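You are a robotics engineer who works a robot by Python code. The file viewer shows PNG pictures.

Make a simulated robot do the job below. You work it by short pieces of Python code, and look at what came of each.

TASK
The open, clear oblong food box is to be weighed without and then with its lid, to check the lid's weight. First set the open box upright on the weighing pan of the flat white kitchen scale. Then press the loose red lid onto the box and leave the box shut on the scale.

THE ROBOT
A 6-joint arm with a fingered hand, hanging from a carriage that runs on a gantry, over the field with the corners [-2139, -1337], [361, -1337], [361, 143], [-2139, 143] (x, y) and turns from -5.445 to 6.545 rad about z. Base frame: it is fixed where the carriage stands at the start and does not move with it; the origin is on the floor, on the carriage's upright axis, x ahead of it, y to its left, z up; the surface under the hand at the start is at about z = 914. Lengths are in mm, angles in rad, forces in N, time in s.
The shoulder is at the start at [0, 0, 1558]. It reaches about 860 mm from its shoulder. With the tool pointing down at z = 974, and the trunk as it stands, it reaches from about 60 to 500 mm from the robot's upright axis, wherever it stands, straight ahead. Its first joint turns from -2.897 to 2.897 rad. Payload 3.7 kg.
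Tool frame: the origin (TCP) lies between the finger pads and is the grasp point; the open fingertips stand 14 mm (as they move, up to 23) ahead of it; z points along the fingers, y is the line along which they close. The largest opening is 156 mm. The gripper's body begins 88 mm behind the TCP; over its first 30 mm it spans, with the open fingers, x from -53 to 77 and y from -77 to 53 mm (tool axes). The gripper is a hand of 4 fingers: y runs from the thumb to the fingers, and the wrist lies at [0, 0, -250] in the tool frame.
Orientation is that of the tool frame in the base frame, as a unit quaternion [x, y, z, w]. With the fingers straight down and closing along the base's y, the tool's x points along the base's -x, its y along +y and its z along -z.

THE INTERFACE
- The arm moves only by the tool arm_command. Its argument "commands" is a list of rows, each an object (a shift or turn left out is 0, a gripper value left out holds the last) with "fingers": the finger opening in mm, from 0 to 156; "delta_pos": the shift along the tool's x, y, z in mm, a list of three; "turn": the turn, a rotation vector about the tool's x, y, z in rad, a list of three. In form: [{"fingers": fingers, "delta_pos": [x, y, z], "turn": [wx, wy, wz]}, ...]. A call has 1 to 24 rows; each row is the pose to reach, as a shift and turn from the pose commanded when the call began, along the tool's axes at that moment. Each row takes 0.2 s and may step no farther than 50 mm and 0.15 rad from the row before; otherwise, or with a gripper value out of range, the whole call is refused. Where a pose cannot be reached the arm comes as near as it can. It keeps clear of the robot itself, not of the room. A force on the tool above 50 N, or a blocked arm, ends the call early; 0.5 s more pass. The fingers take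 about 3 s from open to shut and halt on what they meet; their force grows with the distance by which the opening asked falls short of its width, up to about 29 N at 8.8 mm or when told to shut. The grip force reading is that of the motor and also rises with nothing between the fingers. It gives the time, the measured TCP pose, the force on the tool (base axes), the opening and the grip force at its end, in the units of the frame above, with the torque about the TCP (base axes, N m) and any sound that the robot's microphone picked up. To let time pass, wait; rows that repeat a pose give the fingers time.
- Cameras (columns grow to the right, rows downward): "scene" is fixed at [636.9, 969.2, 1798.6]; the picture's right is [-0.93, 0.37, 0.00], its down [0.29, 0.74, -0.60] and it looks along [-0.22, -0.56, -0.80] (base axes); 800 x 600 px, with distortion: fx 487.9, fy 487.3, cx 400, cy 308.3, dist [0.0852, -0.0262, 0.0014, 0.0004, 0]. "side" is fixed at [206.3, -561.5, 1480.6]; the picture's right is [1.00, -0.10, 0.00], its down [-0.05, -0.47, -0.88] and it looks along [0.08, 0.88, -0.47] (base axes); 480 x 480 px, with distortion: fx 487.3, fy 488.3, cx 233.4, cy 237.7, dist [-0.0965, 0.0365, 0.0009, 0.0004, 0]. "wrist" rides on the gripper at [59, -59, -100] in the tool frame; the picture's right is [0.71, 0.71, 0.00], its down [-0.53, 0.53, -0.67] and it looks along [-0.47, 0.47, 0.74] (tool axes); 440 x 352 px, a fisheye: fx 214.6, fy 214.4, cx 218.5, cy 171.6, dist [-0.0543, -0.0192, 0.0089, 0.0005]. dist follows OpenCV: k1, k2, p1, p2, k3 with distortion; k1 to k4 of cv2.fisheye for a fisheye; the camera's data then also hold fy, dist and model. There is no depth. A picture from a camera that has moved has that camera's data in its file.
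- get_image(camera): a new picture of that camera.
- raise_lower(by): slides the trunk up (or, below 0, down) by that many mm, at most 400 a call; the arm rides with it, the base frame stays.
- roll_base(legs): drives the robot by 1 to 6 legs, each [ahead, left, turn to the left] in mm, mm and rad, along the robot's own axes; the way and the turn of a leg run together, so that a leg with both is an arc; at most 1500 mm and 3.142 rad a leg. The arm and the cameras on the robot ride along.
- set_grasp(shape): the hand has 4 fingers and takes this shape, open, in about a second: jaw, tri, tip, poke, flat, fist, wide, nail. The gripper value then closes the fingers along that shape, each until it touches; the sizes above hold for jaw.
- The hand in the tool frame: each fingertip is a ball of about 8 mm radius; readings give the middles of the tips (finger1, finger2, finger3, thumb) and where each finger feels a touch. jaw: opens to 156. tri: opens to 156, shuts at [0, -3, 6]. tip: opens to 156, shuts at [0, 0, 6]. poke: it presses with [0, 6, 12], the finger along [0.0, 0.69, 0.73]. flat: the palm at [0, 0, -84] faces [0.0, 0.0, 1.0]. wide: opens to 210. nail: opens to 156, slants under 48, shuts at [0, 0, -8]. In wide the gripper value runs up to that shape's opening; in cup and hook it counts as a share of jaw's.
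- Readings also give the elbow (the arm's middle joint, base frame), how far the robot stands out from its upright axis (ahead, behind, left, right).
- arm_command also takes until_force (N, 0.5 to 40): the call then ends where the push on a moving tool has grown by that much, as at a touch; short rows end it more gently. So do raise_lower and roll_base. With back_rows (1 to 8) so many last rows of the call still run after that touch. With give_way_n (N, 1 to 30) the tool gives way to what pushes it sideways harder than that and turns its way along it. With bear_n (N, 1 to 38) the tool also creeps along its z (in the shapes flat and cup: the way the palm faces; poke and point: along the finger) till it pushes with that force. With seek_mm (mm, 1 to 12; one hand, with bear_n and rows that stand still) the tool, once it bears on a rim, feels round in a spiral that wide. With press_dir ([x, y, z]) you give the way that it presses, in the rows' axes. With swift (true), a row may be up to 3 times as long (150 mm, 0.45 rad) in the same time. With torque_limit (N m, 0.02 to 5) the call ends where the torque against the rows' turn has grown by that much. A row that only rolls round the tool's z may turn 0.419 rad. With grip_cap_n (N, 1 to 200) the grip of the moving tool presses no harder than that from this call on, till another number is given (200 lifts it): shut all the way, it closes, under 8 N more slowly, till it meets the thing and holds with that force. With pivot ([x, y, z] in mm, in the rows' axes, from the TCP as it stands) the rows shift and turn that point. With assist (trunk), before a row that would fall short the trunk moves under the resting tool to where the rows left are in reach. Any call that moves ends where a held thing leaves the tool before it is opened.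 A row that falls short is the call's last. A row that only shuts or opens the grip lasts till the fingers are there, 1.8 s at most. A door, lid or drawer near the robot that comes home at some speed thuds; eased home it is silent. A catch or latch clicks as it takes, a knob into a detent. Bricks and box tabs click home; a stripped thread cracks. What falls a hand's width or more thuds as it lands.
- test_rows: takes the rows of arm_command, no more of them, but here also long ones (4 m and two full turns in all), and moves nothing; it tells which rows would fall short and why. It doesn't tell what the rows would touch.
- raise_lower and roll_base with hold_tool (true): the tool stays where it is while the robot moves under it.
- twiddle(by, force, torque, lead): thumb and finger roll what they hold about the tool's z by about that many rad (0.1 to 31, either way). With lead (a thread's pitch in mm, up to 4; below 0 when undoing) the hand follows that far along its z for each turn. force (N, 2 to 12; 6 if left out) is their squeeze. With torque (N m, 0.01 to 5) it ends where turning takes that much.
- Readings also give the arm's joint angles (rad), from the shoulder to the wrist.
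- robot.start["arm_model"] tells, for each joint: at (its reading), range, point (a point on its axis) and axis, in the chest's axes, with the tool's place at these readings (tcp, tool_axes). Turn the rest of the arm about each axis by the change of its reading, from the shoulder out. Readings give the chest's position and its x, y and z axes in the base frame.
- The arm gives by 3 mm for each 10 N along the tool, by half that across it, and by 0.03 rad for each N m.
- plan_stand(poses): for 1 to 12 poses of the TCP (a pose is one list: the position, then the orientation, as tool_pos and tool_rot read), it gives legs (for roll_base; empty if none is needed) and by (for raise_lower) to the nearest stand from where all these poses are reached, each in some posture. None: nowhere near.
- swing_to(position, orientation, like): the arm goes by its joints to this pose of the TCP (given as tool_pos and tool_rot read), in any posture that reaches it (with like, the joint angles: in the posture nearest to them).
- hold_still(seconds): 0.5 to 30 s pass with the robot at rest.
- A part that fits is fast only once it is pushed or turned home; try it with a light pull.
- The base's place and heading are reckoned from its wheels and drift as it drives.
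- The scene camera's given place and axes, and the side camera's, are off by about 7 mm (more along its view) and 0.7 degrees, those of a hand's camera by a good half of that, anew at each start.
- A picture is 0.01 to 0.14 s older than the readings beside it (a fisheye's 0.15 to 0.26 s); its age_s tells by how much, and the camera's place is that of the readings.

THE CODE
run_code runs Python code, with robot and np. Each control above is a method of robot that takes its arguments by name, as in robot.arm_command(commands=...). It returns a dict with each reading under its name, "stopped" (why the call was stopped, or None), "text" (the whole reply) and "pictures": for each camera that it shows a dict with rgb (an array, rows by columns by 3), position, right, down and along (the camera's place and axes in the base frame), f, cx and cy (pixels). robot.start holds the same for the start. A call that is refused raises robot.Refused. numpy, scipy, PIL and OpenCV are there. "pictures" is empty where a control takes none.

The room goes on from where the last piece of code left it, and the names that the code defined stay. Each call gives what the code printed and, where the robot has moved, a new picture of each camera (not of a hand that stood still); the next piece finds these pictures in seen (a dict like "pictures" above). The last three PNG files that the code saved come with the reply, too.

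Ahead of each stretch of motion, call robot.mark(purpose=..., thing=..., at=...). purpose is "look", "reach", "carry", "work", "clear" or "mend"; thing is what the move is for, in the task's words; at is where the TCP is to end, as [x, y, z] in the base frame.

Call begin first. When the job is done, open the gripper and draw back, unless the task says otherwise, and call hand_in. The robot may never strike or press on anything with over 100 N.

Request:
begin()

```text
The code runs in /workdir/runs/start0.
time: 0.0
tool_pos: [161.7, 407.3, 988.5]
tool_rot: [0.0, 1.0, 0.0, 0.0]
wrist_force: [1.1, -0.7, 1.0]
wrist_torque: [0.0, -0.01, 0.02]
opening: 155.9
grasp_force: 0.1
shape: jaw
fingertips: [[86.4, 0.1, 6.1], [0.1, 85.5, 5.8], [-86.8, 0.0, 5.6], [0.7, -86.0, 5.3]]
joint angles: [-1.192, 0.426, 0.0, 1.182, -0.014, -1.607, -0.365]
elbow: [65.7, 159.0, 1264.0]
trunk travel left (down, up): [-625.0, 54.0]
robot x, y, heading: [-1.9, -3.4, -0.001]
stands out: [292.0, 94.0, 503.0, 94.0]
chest position: [0.6, 0.6, 1558.0]
chest axes: [[1.0, 0.0, 0.0], [0.0, 1.0, 0.0], [0.0, 0.0, 1.0]]
at 0 s; pictures: scene, wrist, side
```

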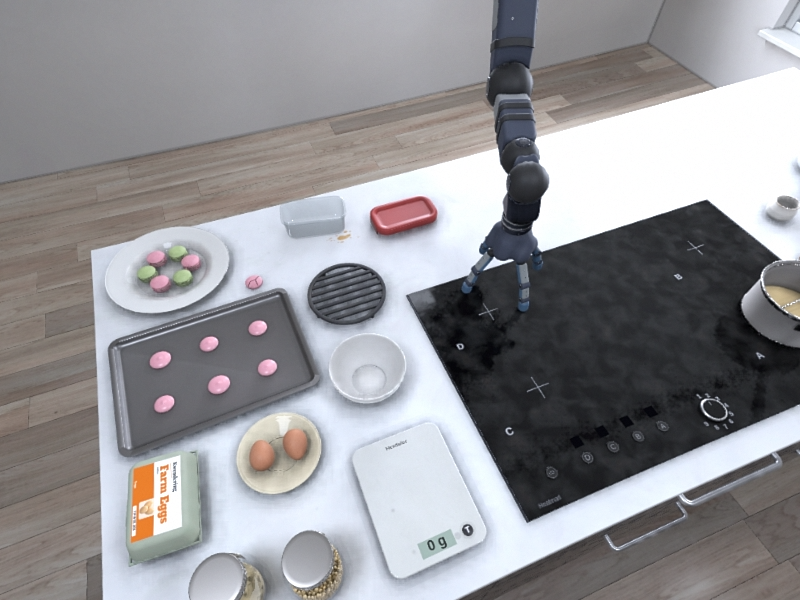

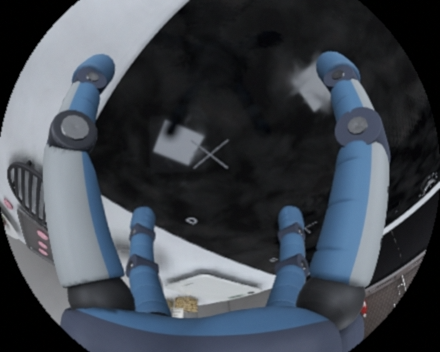

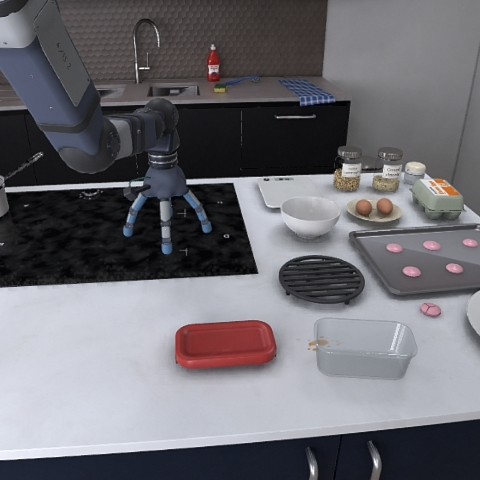

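```python
import cv2, json
from PIL import Image
S=robot.start
print(S.keys())
for k,v in S.items():
    if k not in('pictures','text'): print(k,v)
for c,p in S['pictures'].items():
    print(c,{k:(v if k!='rgb' else v.shape) for k,v in p.items()})
def crop(p,x0,y0,x1,y1,s,name,grid=0):
    im=p['rgb'] if isinstance(p,dict) else p
    a=cv2.resize(im[y0:y1,x0:x1],None,fx=s,fy=s,interpolation=cv2.INTER_CUBIC)
    if grid:
        for x in range((x0//grid+1)*grid,x1,grid):
            X=int((x-x0+.5)*s); cv2.line(a,(X,0),(X,8),(255,0,0),1); cv2.putText(a,str(x),(X-12,20),0,0.4,(255,0,0),1)
        for y in range((y0//grid+1)*grid,y1,grid):
            Y=int((y-y0+.5)*s); cv2.line(a,(0,Y),(8,Y),(255,0,0),1); cv2.putText(a,str(y),(10,Y+4),0,0.4,(255,0,0),1)
    Image.fromarray(a).save(name); return a
P0=S['pictures']
crop(P0['scene'],265,175,455,265,6,'a.png',10)
crop(P0['side'],165,300,430,395,5,'b.png',10)
crop(P0['scene'],335,405,505,590,5,'c.png',10)
```

```text
dict_keys(['stopped', 'text', 'time', 'tool_pos', 'tool_rot', 'wrist_force', 'wrist_torque', 'opening', 'grasp_force', 'shape', 'fingertips', 'joint angles', 'elbow', 'trunk travel left (down, up)', 'robot x, y, heading', 'stands out', 'chest position', 'chest axes', 'pictures', 'arm_model'])
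stopped None
time 0.0
tool_pos [161.7, 407.3, 988.5]
tool_rot [0.0, 1.0, 0.0, 0.0]
wrist_force [1.1, -0.7, 1.0]
wrist_torque [0.0, -0.01, 0.02]
opening 155.9
grasp_force 0.1
shape jaw
fingertips [[86.4, 0.1, 6.1], [0.1, 85.5, 5.8], [-86.8, 0.0, 5.6], [0.7, -86.0, 5.3]]
joint angles [-1.192, 0.426, 0.0, 1.182, -0.014, -1.607, -0.365]
elbow [65.7, 159.0, 1264.0]
trunk travel left (down, up) [-625.0, 54.0]
robot x, y, heading [-1.9, -3.4, -0.001]
stands out [292.0, 94.0, 503.0, 94.0]
chest position [0.6, 0.6, 1558.0]
chest axes [[1.0, 0.0, 0.0], [0.0, 1.0, 0.0], [0.0, 0.0, 1.0]]
arm_model {'at': [-1.19154, 0.42656, 0.0, 1.18124, -0.01414, -1.60797, -0.36495], 'range': [[-2.86234, 2.86234], [-1.15192, 2.16421], [0.0, 0.0], [0.03491, 2.56563], [-1.46608, 1.46608], [-2.00713, 2.00713], [-3.00197, 3.00197]], 'point': [[0.0, 0.0, 98.4], [0.0, 0.0, 0.0], [15.6, 39.1, -92.7], [63.8, 160.1, -294.4], [135.5, 340.0, -322.4], [161.6, 408.3, -319.7], [161.6, 408.3, -389.7]], 'axis': [[0.0, 0.0, -1.0], [0.929, -0.3702, 0.0], [0.0, 0.0, 0.0], [0.929, -0.3702, 0.0], [0.0137, 0.0344, -0.9993], [0.9341, -0.357, 0.0005], [0.0005, -0.0002, -1.0]], 'slides': [False, False, False, False, False, False, False], 'tcp': [161.7, 408.2, -570.0], 'tool_axes': [[-1.0, 0.0002, -0.0005], [0.0002, 1.0, -0.0002], [0.0005, -0.0002, -1.0]]}
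scene {'position': array([ 636.9,  969.2, 1798.6]), 'right': array([-0.929 ,  0.3701,  0.    ]), 'down': array([ 0.2947,  0.7398, -0.6048]), 'along': array([-0.2238, -0.5619, -0.7963]), 'f': 487.9, 'cx': 400.0, 'cy': 308.3, 'fy': 487.3, 'dist': array([ 0.0852, -0.0262,  0.0014,  0.0004,  0.    ]), 'model': 'radial', 'age_s': 0.106, 'rgb': (600, 800, 3)}
wrist {'position': array([ 104.3,  348.8, 1088.8]), 'right': array([-7.086e-01,  7.056e-01,  4.000e-04]), 'down': array([0.5257, 0.5275, 0.6674]), 'along': array([ 0.4707,  0.4731, -0.7447]), 'f': 214.6, 'cx': 218.5, 'cy': 171.6, 'fy': 214.4, 'dist': array([-0.0543, -0.0192,  0.0089,  0.0005]), 'model': 'fisheye', 'age_s': 0.234, 'rgb': (352, 440, 3)}
side {'position': array([ 206.3, -561.5, 1480.6]), 'right': array([ 0.9954, -0.0959,  0.    ]), 'down': array([-0.0452, -0.4691, -0.882 ]), 'along': array([ 0.0846,  0.8779, -0.4713]), 'f': 487.3, 'cx': 233.4, 'cy': 237.7, 'fy': 488.3, 'dist': array([-0.0965,  0.0365,  0.0009,  0.0004,  0.    ]), 'model': 'radial', 'age_s': 0.12, 'rgb': (480, 480, 3)}
at 0 s; pictures: a.png, b.png, c.png
```

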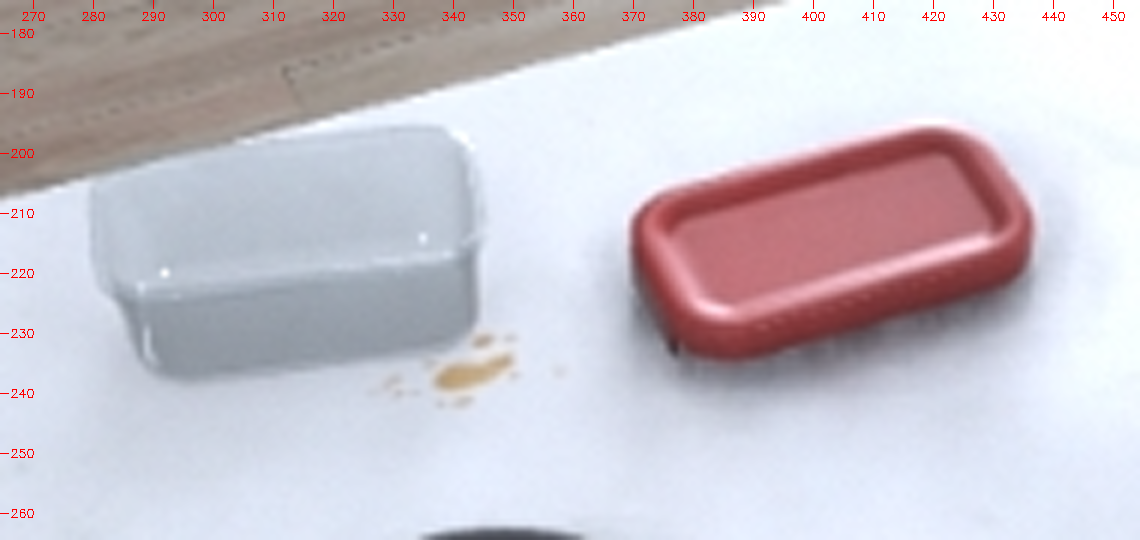

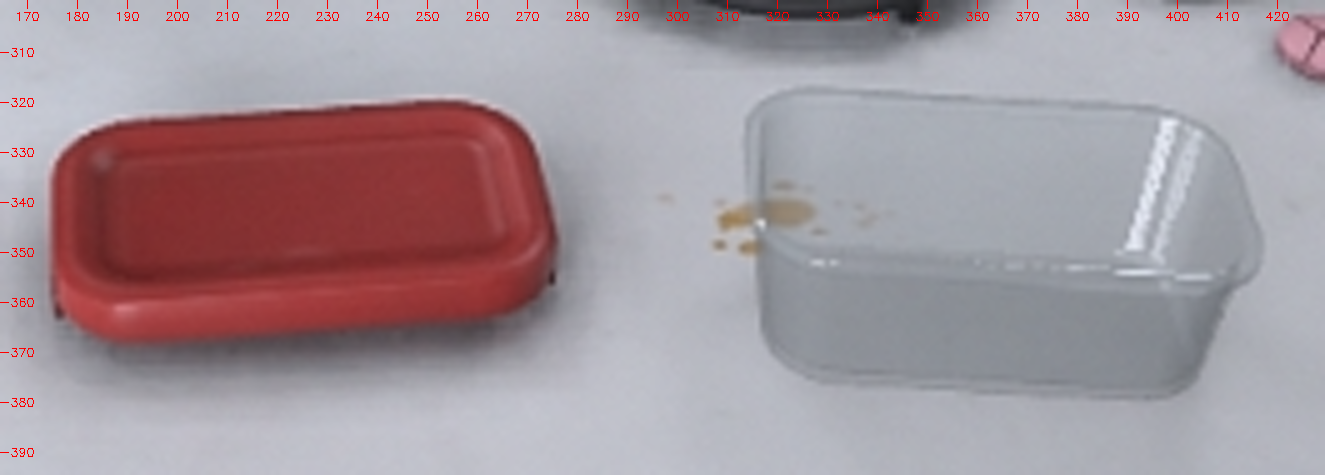

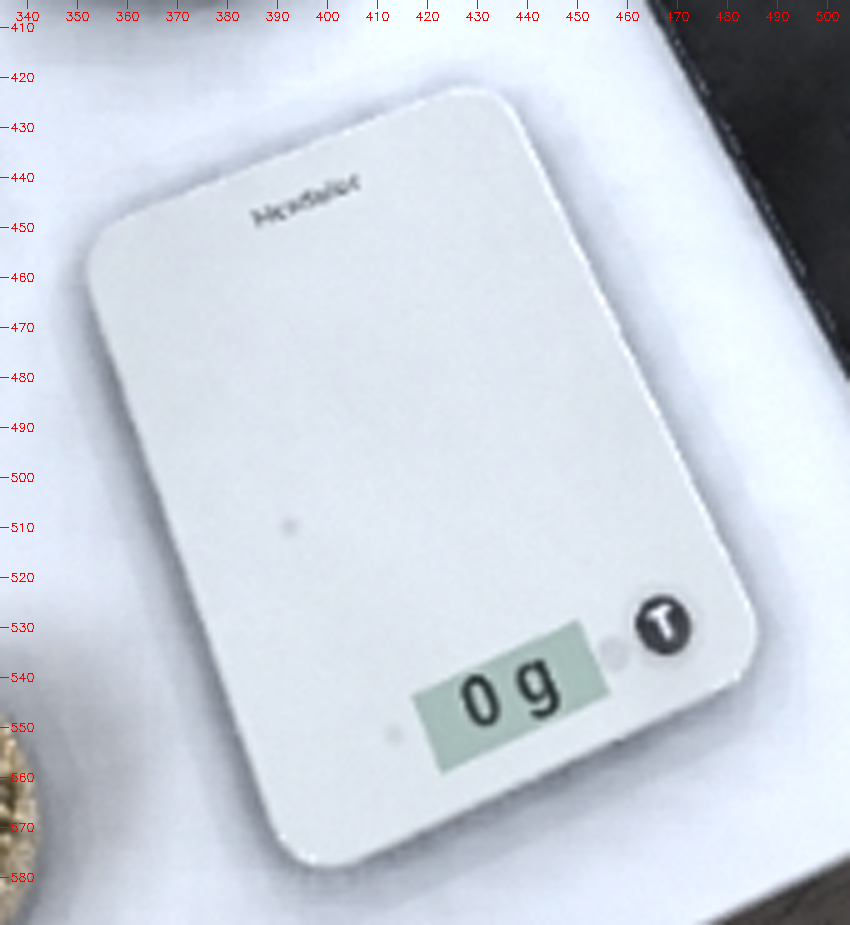

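```python
from scipy.spatial.transform import Rotation as Rot
from scipy.optimize import least_squares
def Kof(p): return np.array([[p['f'],0,p['cx']],[0,p['fy'],p['cy']],[0,0,1.]])
def Rof(p):
    R=np.array([p['right'],p['down'],p['along']],float); U,_,V=np.linalg.svd(R); return U@V
def proj(p,X):
    X=np.atleast_2d(np.array(X,float)); C=(X-p['position'])@Rof(p).T
    if p['model']=='fisheye':
        r=np.hypot(C[:,0],C[:,1]); th=np.arctan2(r,C[:,2]); k=p['dist']
        td=th*(1+k[0]*th**2+k[1]*th**4+k[2]*th**6+k[3]*th**8)
        return np.c_[p['f']*td*C[:,0]/r+p['cx'],p['fy']*td*C[:,1]/r+p['cy']]
    uv,_=cv2.projectPoints(C.reshape(-1,1,3),np.zeros(3),np.zeros(3),Kof(p),np.array(p['dist'],float))
    return uv.reshape(-1,2)
def ray(p,uv):
    uv=np.atleast_2d(np.array(uv,float)).reshape(-1,1,2)
    if p['model']=='fisheye':
        n=cv2.fisheye.undistortPoints(uv,Kof(p),np.array(p['dist'],float))
    else: n=cv2.undistortPoints(uv,Kof(p),np.array(p['dist'],float))
    n=n.reshape(-1,2); d=np.c_[n,np.ones(len(n))]@Rof(p); return d/np.linalg.norm(d,axis=1)[:,None]
def onz(p,uv,z):
    d=ray(p,uv); return p['position']+d*((z-p['position'][2])/d[:,2])[:,None]
def tri(lst):
    A=np.zeros((3,3));b=np.zeros(3)
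    for p,uv in lst:
        d=ray(p,uv)[0];M=np.eye(3)-np.outer(d,d);A+=M;b+=M@p['position']
    X=np.linalg.solve(A,b); return X,[np.round(proj(p,X)[0]-uv,1) for p,uv in lst]
np.set_printoptions(precision=2,suppress=True,linewidth=160)
sc,sd=P0['scene'],P0['side']
print('stain',tri([(sc,(342.5,237)),(sd,(321,342))]))
print('hob corner',tri([(sc,(406.5,295)),(sd,(258,273.5))]))
print('cross D',tri([(sc,(488,312)),(sd,(186,213))]))
print('broken mac',tri([(sc,(254,282)),(sd,(430,309))]))
print('scale corners',onz(sc,[(348,452),(433,417),(490,538),(392,583)],930))
print('T',onz(sc,[(467,529.5)],930))
R0=Rot.from_quat(S['tool_rot'])
tips=np.array(S['tool_pos'])+R0.apply(S['fingertips'])
print(tips,proj(sc,tips),proj(sd,tips),proj(P0['wrist'],tips))
crop(sc,440,215,570,325,7,'a.png',10)
crop(sd,105,150,270,285,6,'b.png',10)
crop(sd,240,140,480,330,5,'c.png',10)
```

```text
stain (array([432.33,  84.15, 917.34]), [array([ 3.5, -0.1]), array([5.1, 0.3])])
hob corner (array([352.4 , 317.52, 916.54]), [array([ 3.5, -0.7]), array([3.7, 0.7])])
cross D (array([216.85, 471.31, 986.81]), [array([10.9, -4.2]), array([9.6, 3.5])])
broken mac (array([670.2 , 156.13, 919.6 ]), [array([4.2, 0.7]), array([ 5. , -0.7])])
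scale corners [[601.63 625.69 930.  ]
 [430.67 621.13 930.  ]
 [430.44 845.08 930.  ]
 [600.83 845.11 930.  ]]
T [[459.43 820.41 930.  ]]
[[ 75.3 407.4 982.4]
 [161.6 492.8 982.7]
 [248.5 407.3 982.9]
 [161.  321.3 983.2]] [[541.35 269.02]
 [527.16 308.81]
 [471.03 291.24]
 [488.49 253.14]] [[132.55 233.56]
 [172.16 215.19]
 [210.62 229.89]
 [170.63 250.61]] [[330.96  71.07]
 [289.3  212.53]
 [147.87 213.27]
 [108.5   69.9 ]]
at 0 s; pictures: a.png, b.png, c.png
```

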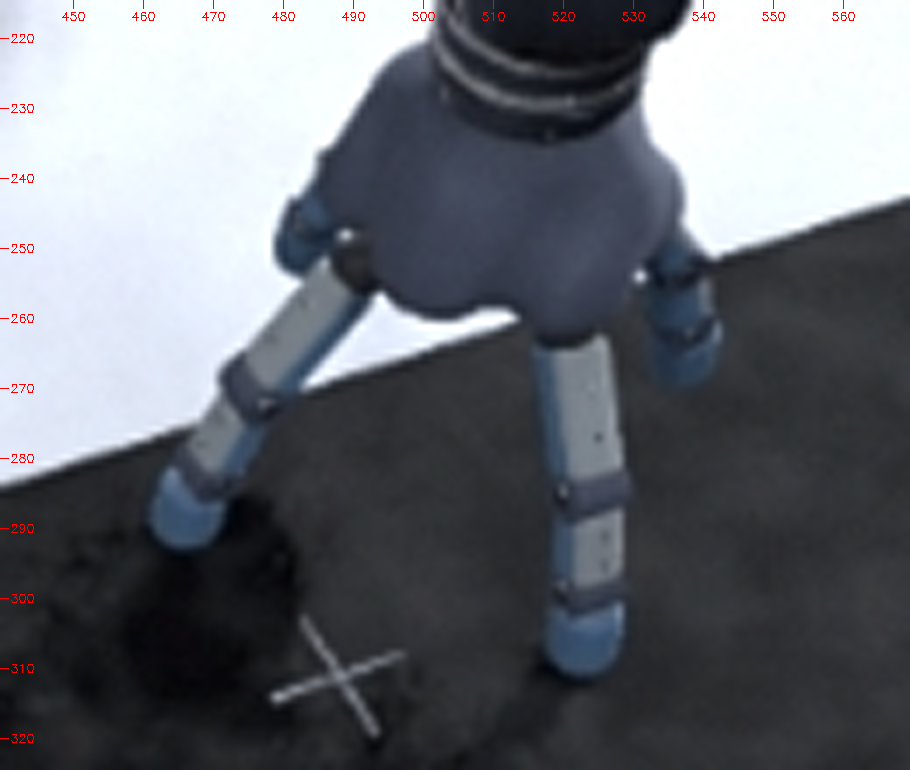

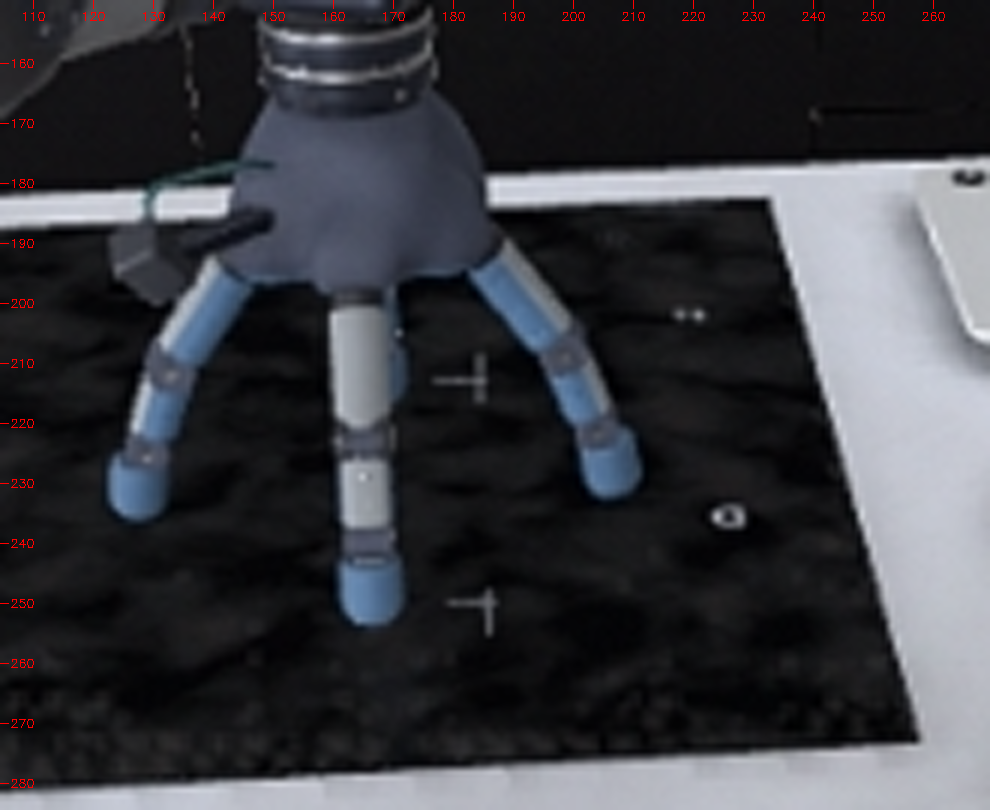

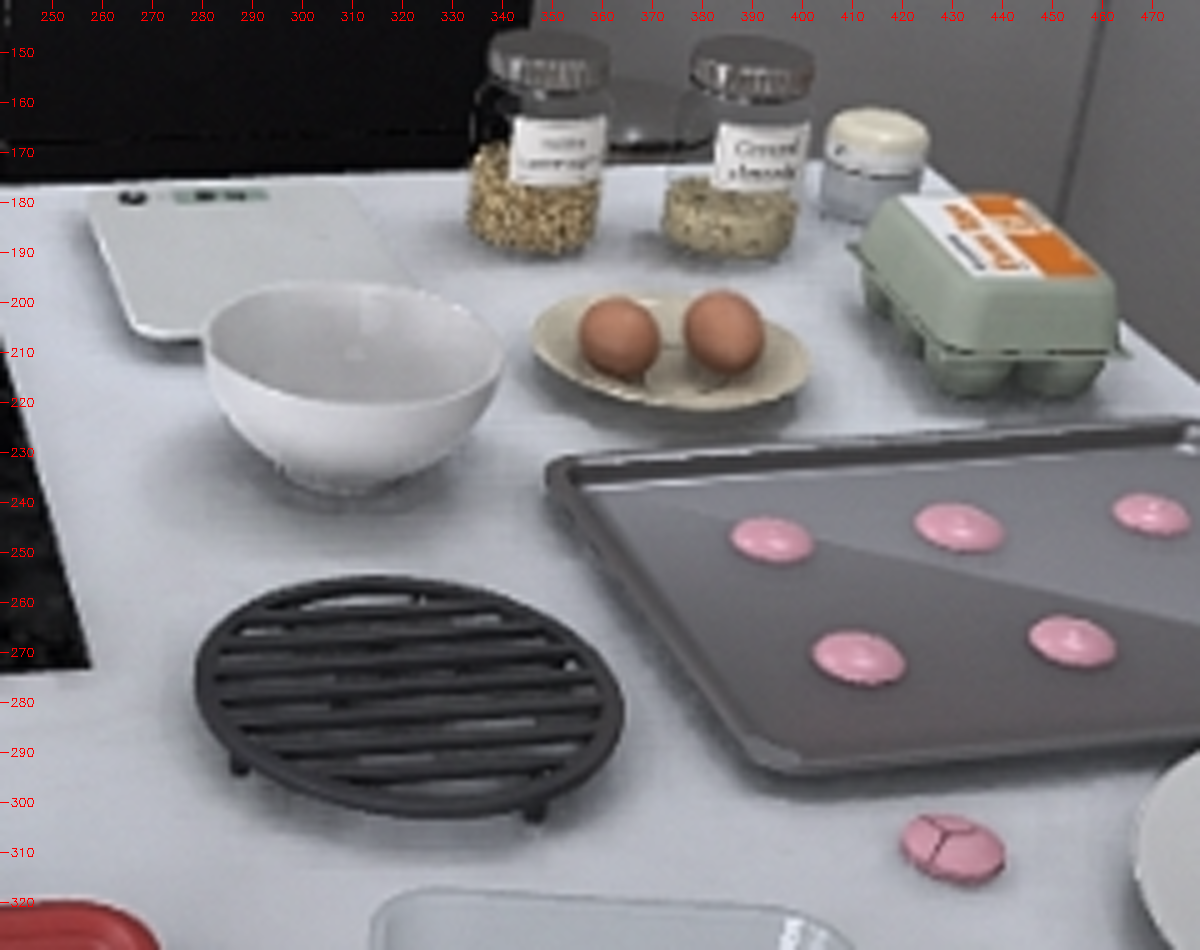

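```python
crop(sc,395,280,595,535,4,'a.png',10)
crop(sc,135,260,295,425,6,'b.png',10)
crop(P0['wrist'],0,0,440,352,3,'c.png',20)
```

```text
at 0 s; pictures: a.png, b.png, c.png
```

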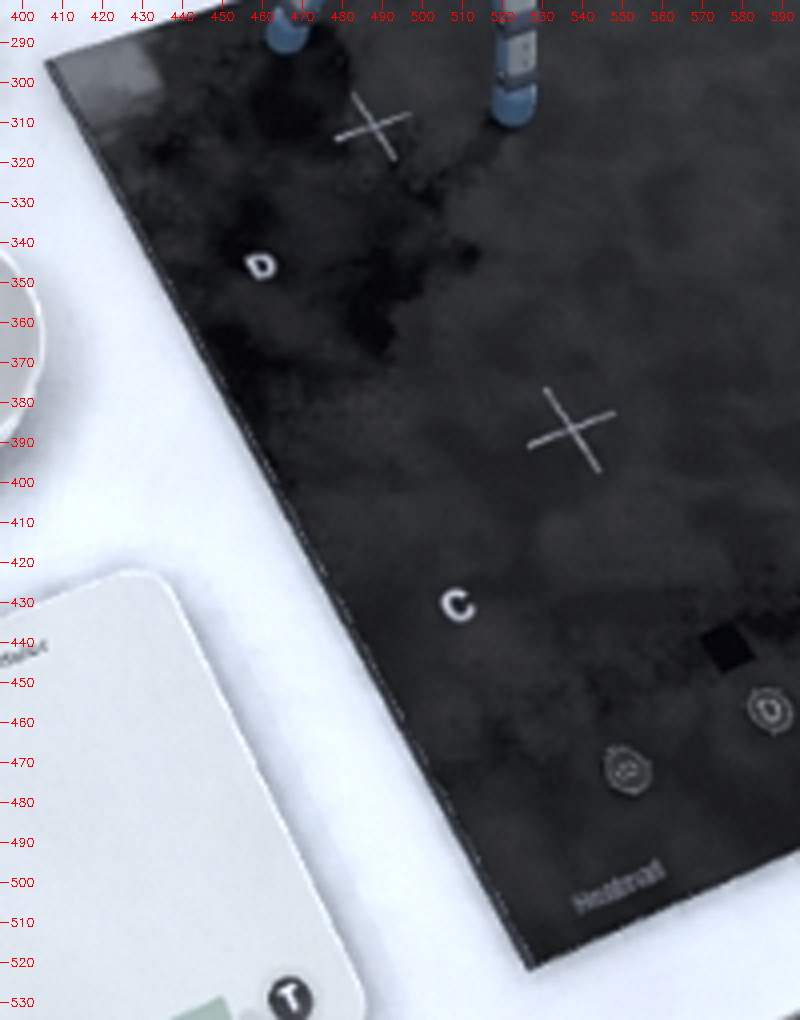

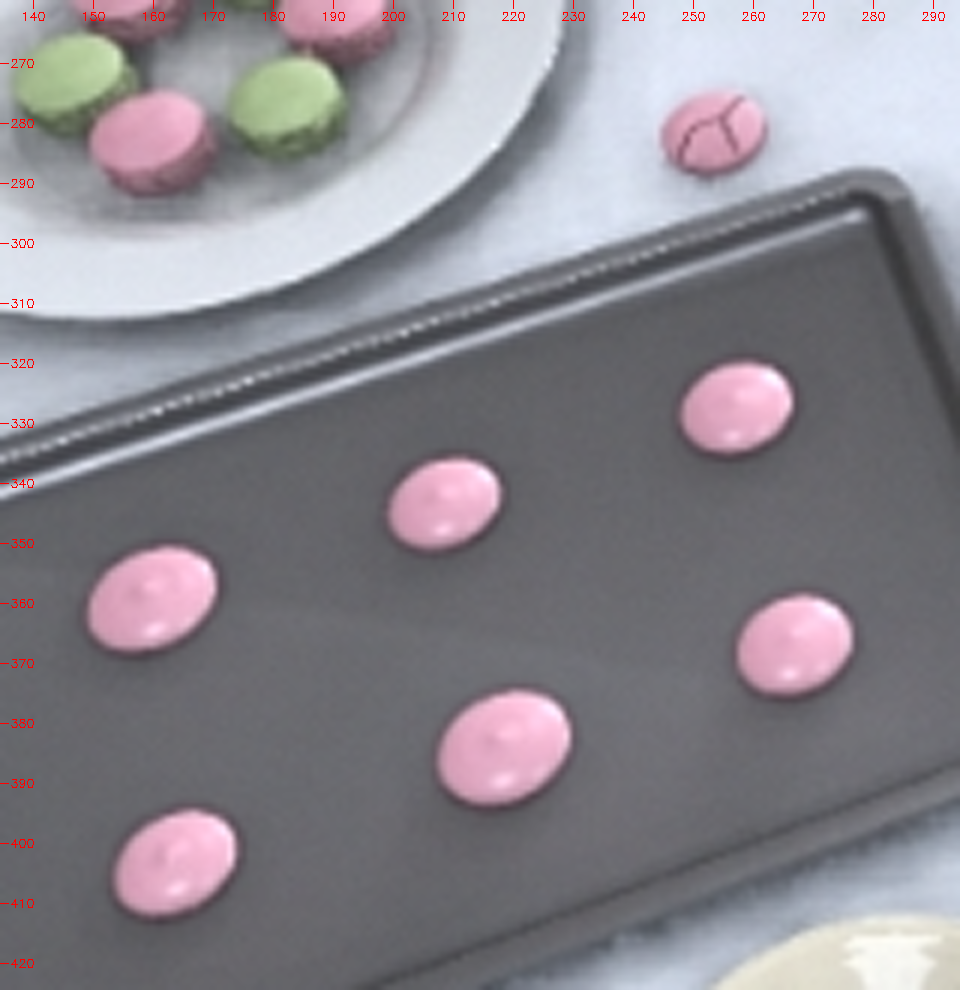

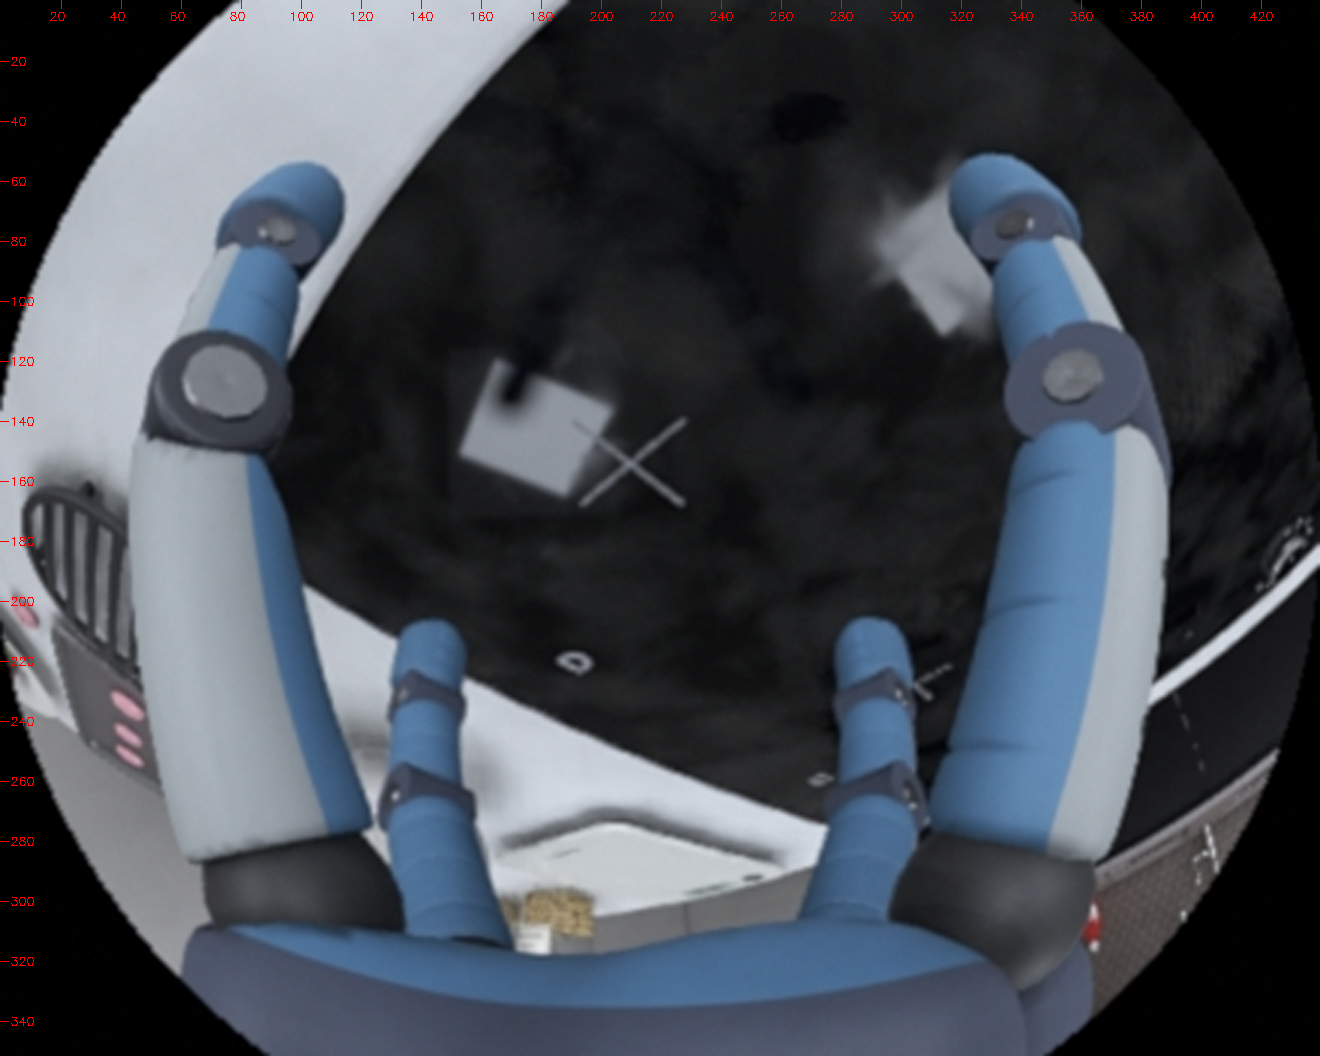

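```python
wr=P0['wrist']
def corr(p,x):
    q=dict(p); R=Rof(p); q['position']=p['position']+R.T@x[:3]
    R2=Rot.from_rotvec(x[3:6]).as_matrix()@R
    q['right'],q['down'],q['along']=R2; return q
known=[('sc',tips[0],(537.3,264.8),.7),('sc',tips[1],(523,306),.7),('sc',tips[2],(466.2,288),.7),('sc',tips[3],(483.8,249),1.),
 ('sd',tips[0],(127.4,231.3),.7),('sd',tips[2],(206,228),.7),('sd',tips[3],(166.2,248.5),.7),
 ('wr',tips[0],(330.5,65.5),2),('wr',tips[1],(290,216.5),1.5),('wr',tips[2],(143,216.7),1.5),('wr',tips[3],(100.5,67.5),2)]
pts={'hobn':({'sc':(405.8,294.6),'sd':(257.7,273.2)},'h'),
'hobf':({'sc':(527,521.7),'sd':(232.7,182.6)},'h'),
'xD':({'sc':(487.8,311.2),'sd':(186,250),'wr':(210,154)},'h'),
'xC':({'sc':(537.3,386.7),'sd':(184.3,212.8),'wr':(304.5,228)},'h'),
'D':({'sc':(459.7,346),'sd':(226,235.5),'wr':(191,220.3)},'h'),
'C':({'sc':(508.8,430.7),'sd':(219.3,202),'wr':(273,259.3)},'h'),
'T':({'sc':(467.2,529.5),'sd':(266,179),'wr':(250.5,292.3)},None),
'm1':({'sc':(257.2,327.3),'sd':(411.3,271)},'m'),
'm2':({'sc':(208.5,343.3),'sd':(454,267.8)},'m'),
'm4':({'sc':(267,366.8),'sd':(394,247.3)},'m'),
'm5':({'sc':(218.5,384),'sd':(431.3,245)},'m'),
'm6':({'sc':(163.7,403.2),'sd':(470,242.3)},'m'),
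'bm':({'sc':(254.5,278.7),'sd':(429.3,306.3)},None),
'st':({'sc':(345,231.3),'sd':(314.5,349)},'c'),
'st2':({'sc':(357.8,236.4),'sd':(297.7,339.2)},'c')}
base={'sc':sc,'sd':sd,'wr':wr}
names=list(pts)
X0=np.array([tri([(base[c],uv) for c,uv in pts[n][0].items()])[0] for n in names])
def res(x):
    cams={c:corr(base[c],x[6*i:6*i+6]) for i,c in enumerate(base)}
    r=[]
    for i,c in enumerate(base):
        k=.6 if c=='wr' else 1
        r+=list(x[6*i:6*i+3]/(np.array([4,4,7])*k))+list(x[6*i+3:6*i+6]/(0.009*k))
    zh,zm,zc=x[18:21]; r+=[(zc-914)/3,(zh-zc-4)/3]
    X=x[21:].reshape(-1,3)
    for c,P,uv,s in known: r+=list((proj(cams[c],P)[0]-uv)/s)
    for n,P in zip(names,X):
        for c,uv in pts[n][0].items(): r+=list((proj(cams[c],P)[0]-uv)/.5)
        g=pts[n][1]
        if g: r.append((P[2]-{'h':zh,'m':zm,'c':zc}[g])/.5)
    return np.array(r)
sol=least_squares(res,np.r_[np.zeros(18),916,920,914,X0.ravel()],x_scale='jac')
x=sol.x;print(sol.cost,len(sol.fun));print(x[:18].reshape(3,6)*[1,1,1,57.3,57.3,57.3],x[18:21])
for n,P in zip(names,x[21:].reshape(-1,3)):print(n,P)
print(sol.fun[20:42])
CX={'scene':x[:6],'side':x[6:12],'wrist':x[12:18]}
SC=corr(sc,CX['scene']);SD=corr(sd,CX['side'])
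crop(sd,168,310,288,380,10,'a.png',5)
crop(sd,305,308,425,388,10,'b.png',5)
```

```text
12.126802863709985 125
[[ 2.86  0.49  2.79  0.3  -0.37 -0.32]
 [ 1.11  1.01  3.08  0.14 -0.49  0.05]
 [ 2.11 -0.91  6.23 -0.15 -0.   -0.14]] [912.97 917.55 910.77]
hobn [354.31 322.64 912.74]
hobf [353.72 850.28 912.81]
xD [201.88 437.78 912.96]
xC [200.93 641.21 913.01]
D [302.08 497.06 913.27]
C [300.66 700.8  912.99]
T [455.12 826.89 927.53]
m1 [689.8  289.22 917.5 ]
m2 [792.35 291.61 917.54]
m4 [692.54 394.64 917.53]
m5 [789.21 396.96 917.52]
m6 [891.81 398.86 917.66]
bm [666.01 154.01 922.51]
st [417.68  71.65 910.78]
st2 [393.92 100.68 910.72]
[-0.68  0.85 -0.36 -1.02  0.57  0.04  0.15  0.76  0.12  0.66 -0.13  0.22 -0.72  0.54  1.13  1.01 -0.43 -0.72  0.28 -0.29 -0.32  0.43]
at 0 s; pictures: a.png, b.png
```

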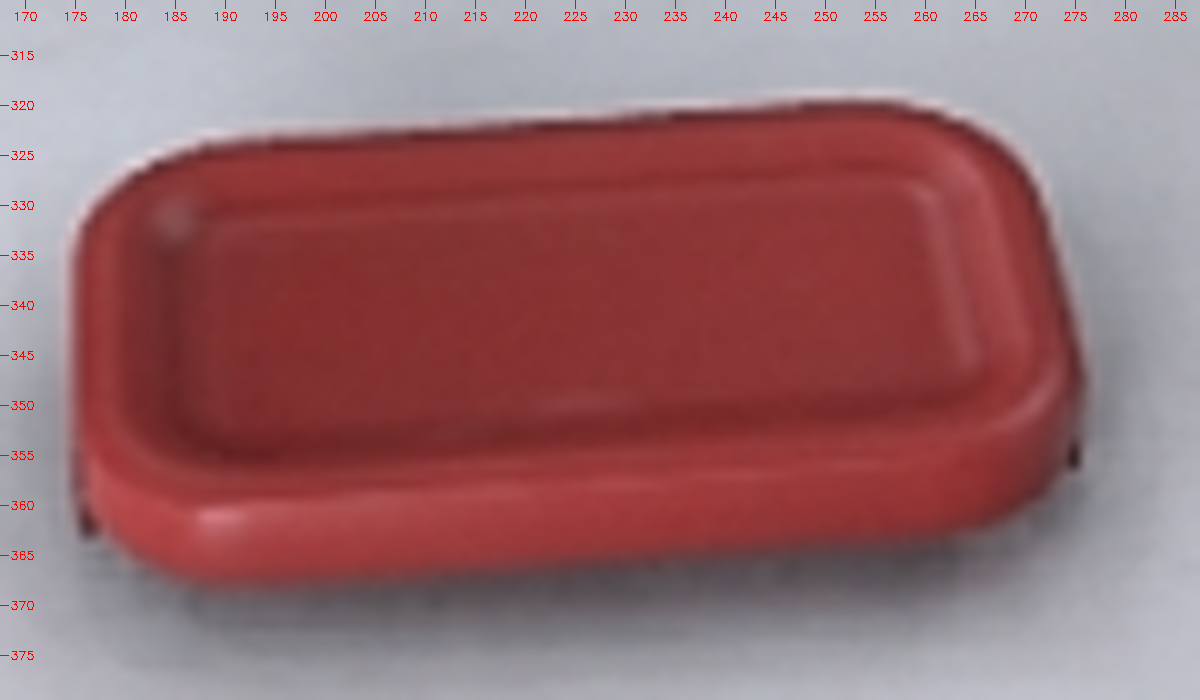

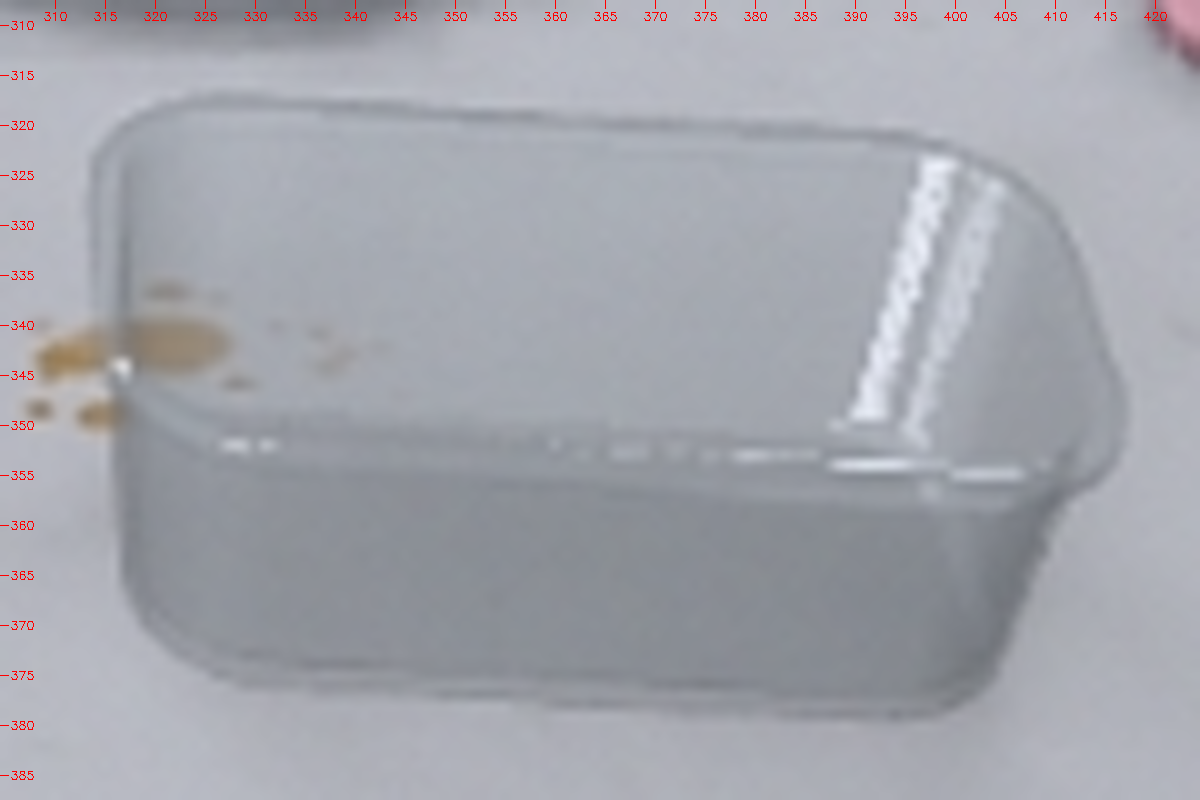

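```python
def grab(cam,n=6):
    L=[robot.get_image(camera=cam)['pictures'][cam] for i in range(n)]
    p=dict(L[-1]); p['f32']=np.mean([l['rgb'].astype(np.float32) for l in L],0); p['rgb']=np.clip(p['f32']+.5,0,255).astype(np.uint8)
    return corr(p,CX[cam])
SC=grab('scene');SD=grab('side')
def enh(p,x0,y0,x1,y1,s,name,grid=5,lo=None,hi=None):
    a=p['f32'] if 'f32' in p else p['rgb'].astype(np.float32)
    c=a[y0:y1,x0:x1]; lo=np.percentile(c,1) if lo is None else lo; hi=np.percentile(c,99) if hi is None else hi
    b=np.clip((a-lo)/(hi-lo)*255,0,255).astype(np.uint8)
    return crop(b,x0,y0,x1,y1,s,name,grid)
enh(SC,272,188,356,246,14,'a.png');enh(SC,362,188,446,246,14,'b.png');enh(SD,305,308,425,388,10,'c.png')
```

```text
at 0 s; pictures: a.png, b.png, c.png
```

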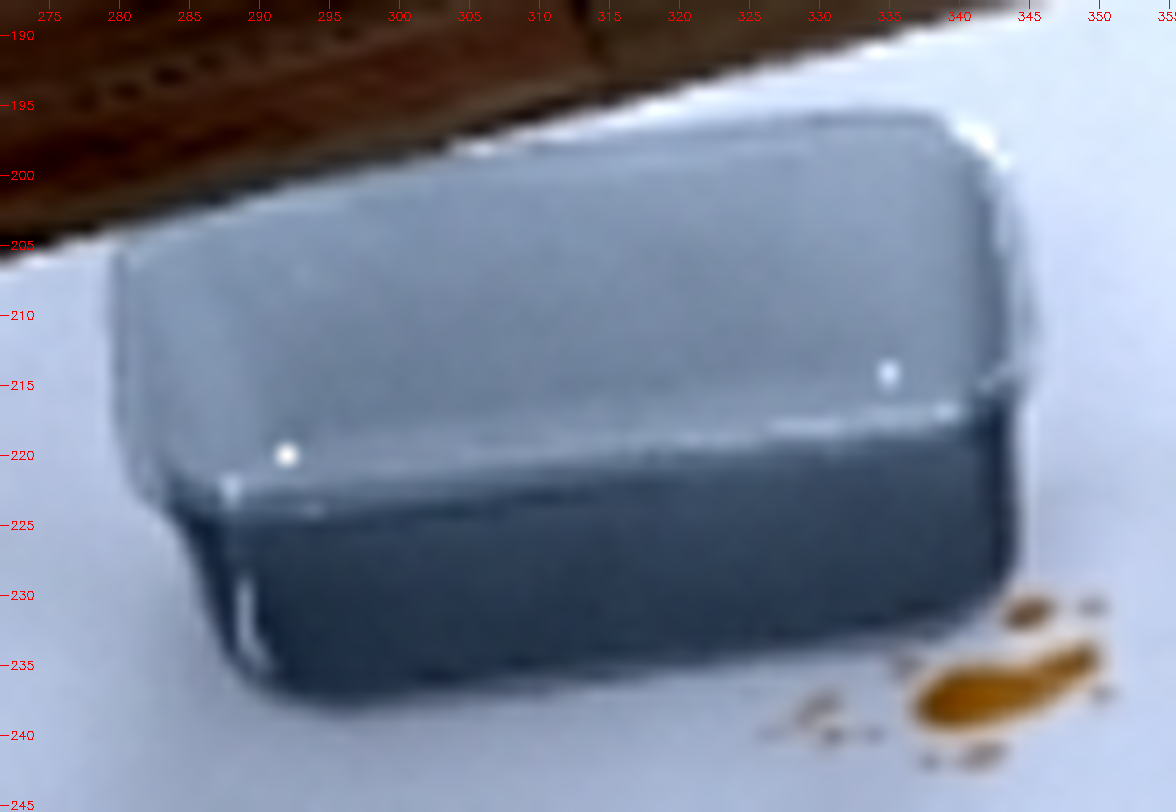

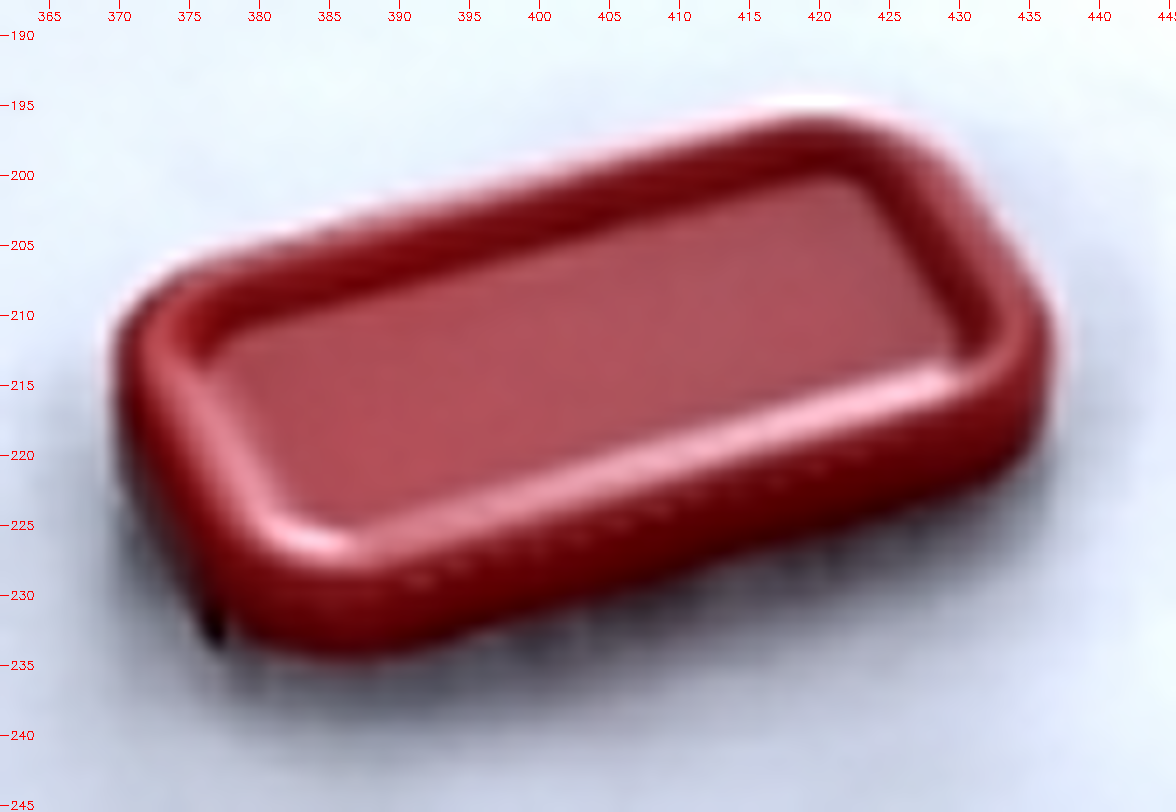

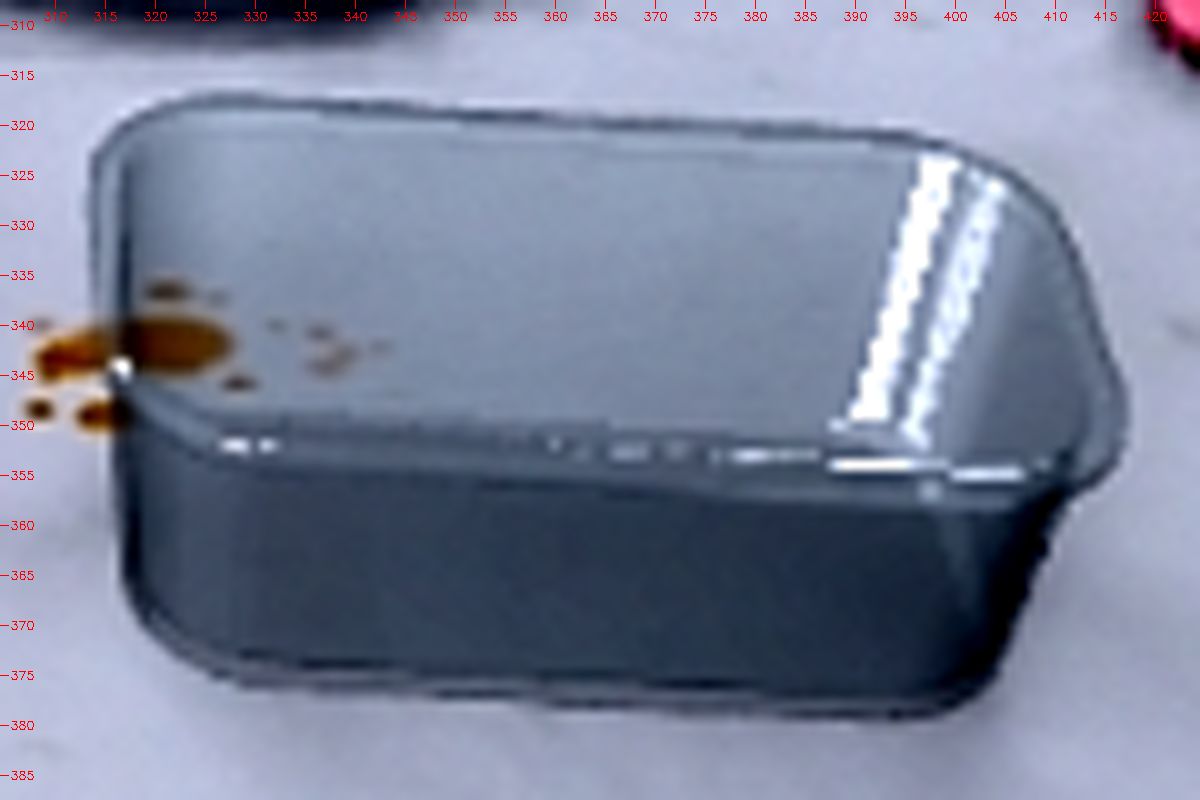

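```python
from scipy.spatial import ConvexHull
def rrect(cx,cy,yaw,L,W,r,z,n=10,m=8):
    P=[]
    cs=[(L/2-r,W/2-r),(-L/2+r,W/2-r),(-L/2+r,-W/2+r),(L/2-r,-W/2+r)]
    for i,(a,b) in enumerate(cs):
        t=np.linspace(i*np.pi/2,(i+1)*np.pi/2,n); arc=np.c_[a+r*np.cos(t),b+r*np.sin(t)]; P.append(arc)
        a2,b2=cs[(i+1)%4]; e=np.array([a2+r*np.cos(t[-1]),b2+r*np.sin(t[-1])])
        P.append(arc[-1]+(e-arc[-1])*np.linspace(0,1,m+2)[1:-1,None])
    P=np.vstack(P); c,s=np.cos(yaw),np.sin(yaw)
    return np.c_[cx+c*P[:,0]-s*P[:,1],cy+s*P[:,0]+c*P[:,1],np.full(len(P),z)]
def sdist(poly,Q):
    Q=np.array(Q,float);A=poly;B=np.roll(poly,-1,0);D=B-A
    t=np.clip(((Q[:,None]-A)*D).sum(2)/((D*D).sum(1)+1e-12),0,1)
    V=Q[:,None]-(A+t[...,None]*D);d=np.linalg.norm(V,axis=2);i=d.argmin(1);k=np.arange(len(Q))
    area=np.sign((A[:,0]*B[:,1]-A[:,1]*B[:,0]).sum())
    sg=-np.sign(D[i,0]*V[k,i,1]-D[i,1]*V[k,i,0])*area
    return d[k,i]*sg
def hull(uv): return uv[ConvexHull(uv).vertices]
ZC=910.5
rim_sd=[(313.3,330),(313.6,324),(316,320.3),(320,317.8),(326,316.8),(340,317.4),(360,318.7),(380,319.9),(394,320.5),(400,322),(406,325),(410,328.5),(413,335),(416,343),(417.2,349),(416,354),(413.5,356.3),(400,358.4),(380,357.2),(355,355.4),(335,354.2),(326,353.3),(314,340)]
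bot_sd=[(319,370.5),(324,374.7),(330,376.3),(350,377.4),(375,378.6),(395,379.4),(401,378),(404,375)]
rim_sc=[(279.3,208),(279.6,215),(280.8,221.5),(290,224.6),(300,223.7),(320,221),(338,218.5),(344.5,215),(345.7,211),(344.5,204),(342.5,199),(338,195.9),(333,195.4),(320,196.7),(310,197.9)]
bot_sc=[(288.5,235),(291,237.4),(296,238.2),(310,236.7),(325,234.6),(338,232.6),(342.5,230.3)]
def boxrings(b):
    cx,cy,yaw,L,W,r,H,ins,rb=b
    return [rrect(cx,cy,yaw,L,W,r,ZC+H),rrect(cx,cy,yaw,L,W,r,ZC+H-3)],[rrect(cx,cy,yaw,L-2*ins,W-2*ins,rb,ZC+2),rrect(cx,cy,yaw,L-2*ins-4,W-2*ins-4,rb-2,ZC)]
def rb_(b):
    t,bo=boxrings(b);r=[]
    for p,a,c in((SD,rim_sd,bot_sd),(SC,rim_sc,bot_sc)):
        r+=list(sdist(hull(proj(p,np.vstack(t))),a))+list(sdist(hull(proj(p,np.vstack(bo))),c))
    return np.array(r)
s=least_squares(rb_,[480,20,-.2,150,80,18,55,8,12]);BOX=s.x;print('box',BOX,np.degrees(BOX[2]),np.std(s.fun));print(s.fun)
def redcont(p,x0,y0,x1,y1,s=8,th=None):
    a=p['f32'][y0:y1,x0:x1]; g=cv2.resize(a,None,fx=s,fy=s,interpolation=cv2.INTER_CUBIC)
    m=(g[...,0]-(g[...,1]+g[...,2])/2)
    m=(m>(th or 30)).astype(np.uint8)
    c=max(cv2.findContours(m,cv2.RETR_EXTERNAL,cv2.CHAIN_APPROX_NONE)[0],key=len)[:,0]
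    return (c[::6]+.5)/s-.5+[x0,y0]
lid_sd=[(174.7,340),(174.8,350),(175.8,332),(180,327),(187,323.6),(200,322.6),(225,321),(250,319.5),(258,319.8),(265,322),(270.5,327),(273.3,335),(275.8,346),(272,358.8),(265,362.5),(250,364),(225,365.7),(200,367.7),(188,368),(182,365.8),(178,362)]
lid_sc=[(369.4,214),(370.5,210),(375,206.3),(385,203.7),(400,200.1),(415,196.3),(420,195.7),(426,197.2),(430,200.3),(435.5,208),(436.8,213),(436,219),(432,222.7),(420,226),(405,230),(392,234),(386,234.7),(381,233.8),(370,219)]
def lidrings(b):
    cx,cy,yaw,L,W,r,z0,z1=b
    return [rrect(cx,cy,yaw,L,W,r,z0),rrect(cx,cy,yaw,L,W,r,z1-2),rrect(cx,cy,yaw,L-4,W-4,r-2,z1)]
def rl_(b):
    t=np.vstack(lidrings(b));return np.r_[sdist(hull(proj(SD,t)),lid_sd),sdist(hull(proj(SC,t)),lid_sc)]
s=least_squares(rl_,[260,60,0,160,90,20,915,930]);LID=s.x;print('lid',LID,np.degrees(LID[2]),np.std(s.fun));print(s.fun)
print('tab',tri([(SD,(274.8,356.3)),(SC,(377,233.7))]), onz(SD,[(176.3,363),(274.8,356.3)],ZC),onz(SC,[(377,233.7)],ZC))
def over(p,rings,x0,y0,x1,y1,s,name,cols=None,enhance=True):
    a=enh(p,x0,y0,x1,y1,s,name,10) if enhance else crop(p,x0,y0,x1,y1,s,name,10)
    for i,R in enumerate(rings):
        uv=(proj(p,R)-[x0,y0]+.5)*s-.5
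        cv2.polylines(a,[(uv*16).astype(np.int32)],True,(cols[i] if cols else (0,255,0)),1,cv2.LINE_AA,4)
    Image.fromarray(a).save(name)
t,bo=boxrings(BOX);rg=[t[0],bo[1]]+lidrings(LID)[::2]
over(SD,rg,165,305,430,390,5,'a.png');over(SC,rg,270,185,445,245,7,'b.png')
```

```text
box [483.2   27.28  -0.2  161.49  89.24  25.87  59.9    9.7   20.1 ] -11.557776761957685 0.3300330663088574
[ 0.27  0.08  0.09  0.34  0.31  0.4   0.25  0.19  0.43  0.14 -0.1  -0.08 -0.01  0.28 -0.04  0.26  0.17  0.36  0.32 -0.    0.02  0.36  0.25 -0.08  0.31  0.36
  0.19 -0.14 -0.41 -0.19  0.38 -0.44 -0.28 -0.1  -0.46 -0.22 -0.48 -0.67 -0.25 -0.03 -0.02 -0.79 -0.77 -0.72 -0.55 -0.6  -0.19 -0.1  -0.08  0.14 -0.07 -0.33
 -0.07]
lid [262.23  85.79  -0.   168.98  99.13  30.55 920.06 935.24] -0.23343533672990646 0.3143414689050961
[ 0.38  0.22  0.11  0.27  0.35  0.05  0.22  0.29  0.13  0.25 -0.08  0.04 -0.05 -0.06 -0.06 -0.13 -0.08  0.33  0.65  0.42 -0.18  0.1   0.16  0.3   0.   -0.42
 -0.64 -0.67 -0.68 -0.47 -0.1  -0.46 -0.15  0.06 -0.23 -0.49 -0.19 -0.34 -0.3  -0.01]
tab (array([344.51,  87.2 , 888.49]), [array([-3.7, -0.6]), array([-2.5,  0.3])]) [[178.51  60.65 910.5 ]
 [345.43  60.98 910.5 ]] [[345.2  109.95 910.5 ]]
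at 0 s; pictures: a.png, b.png
```

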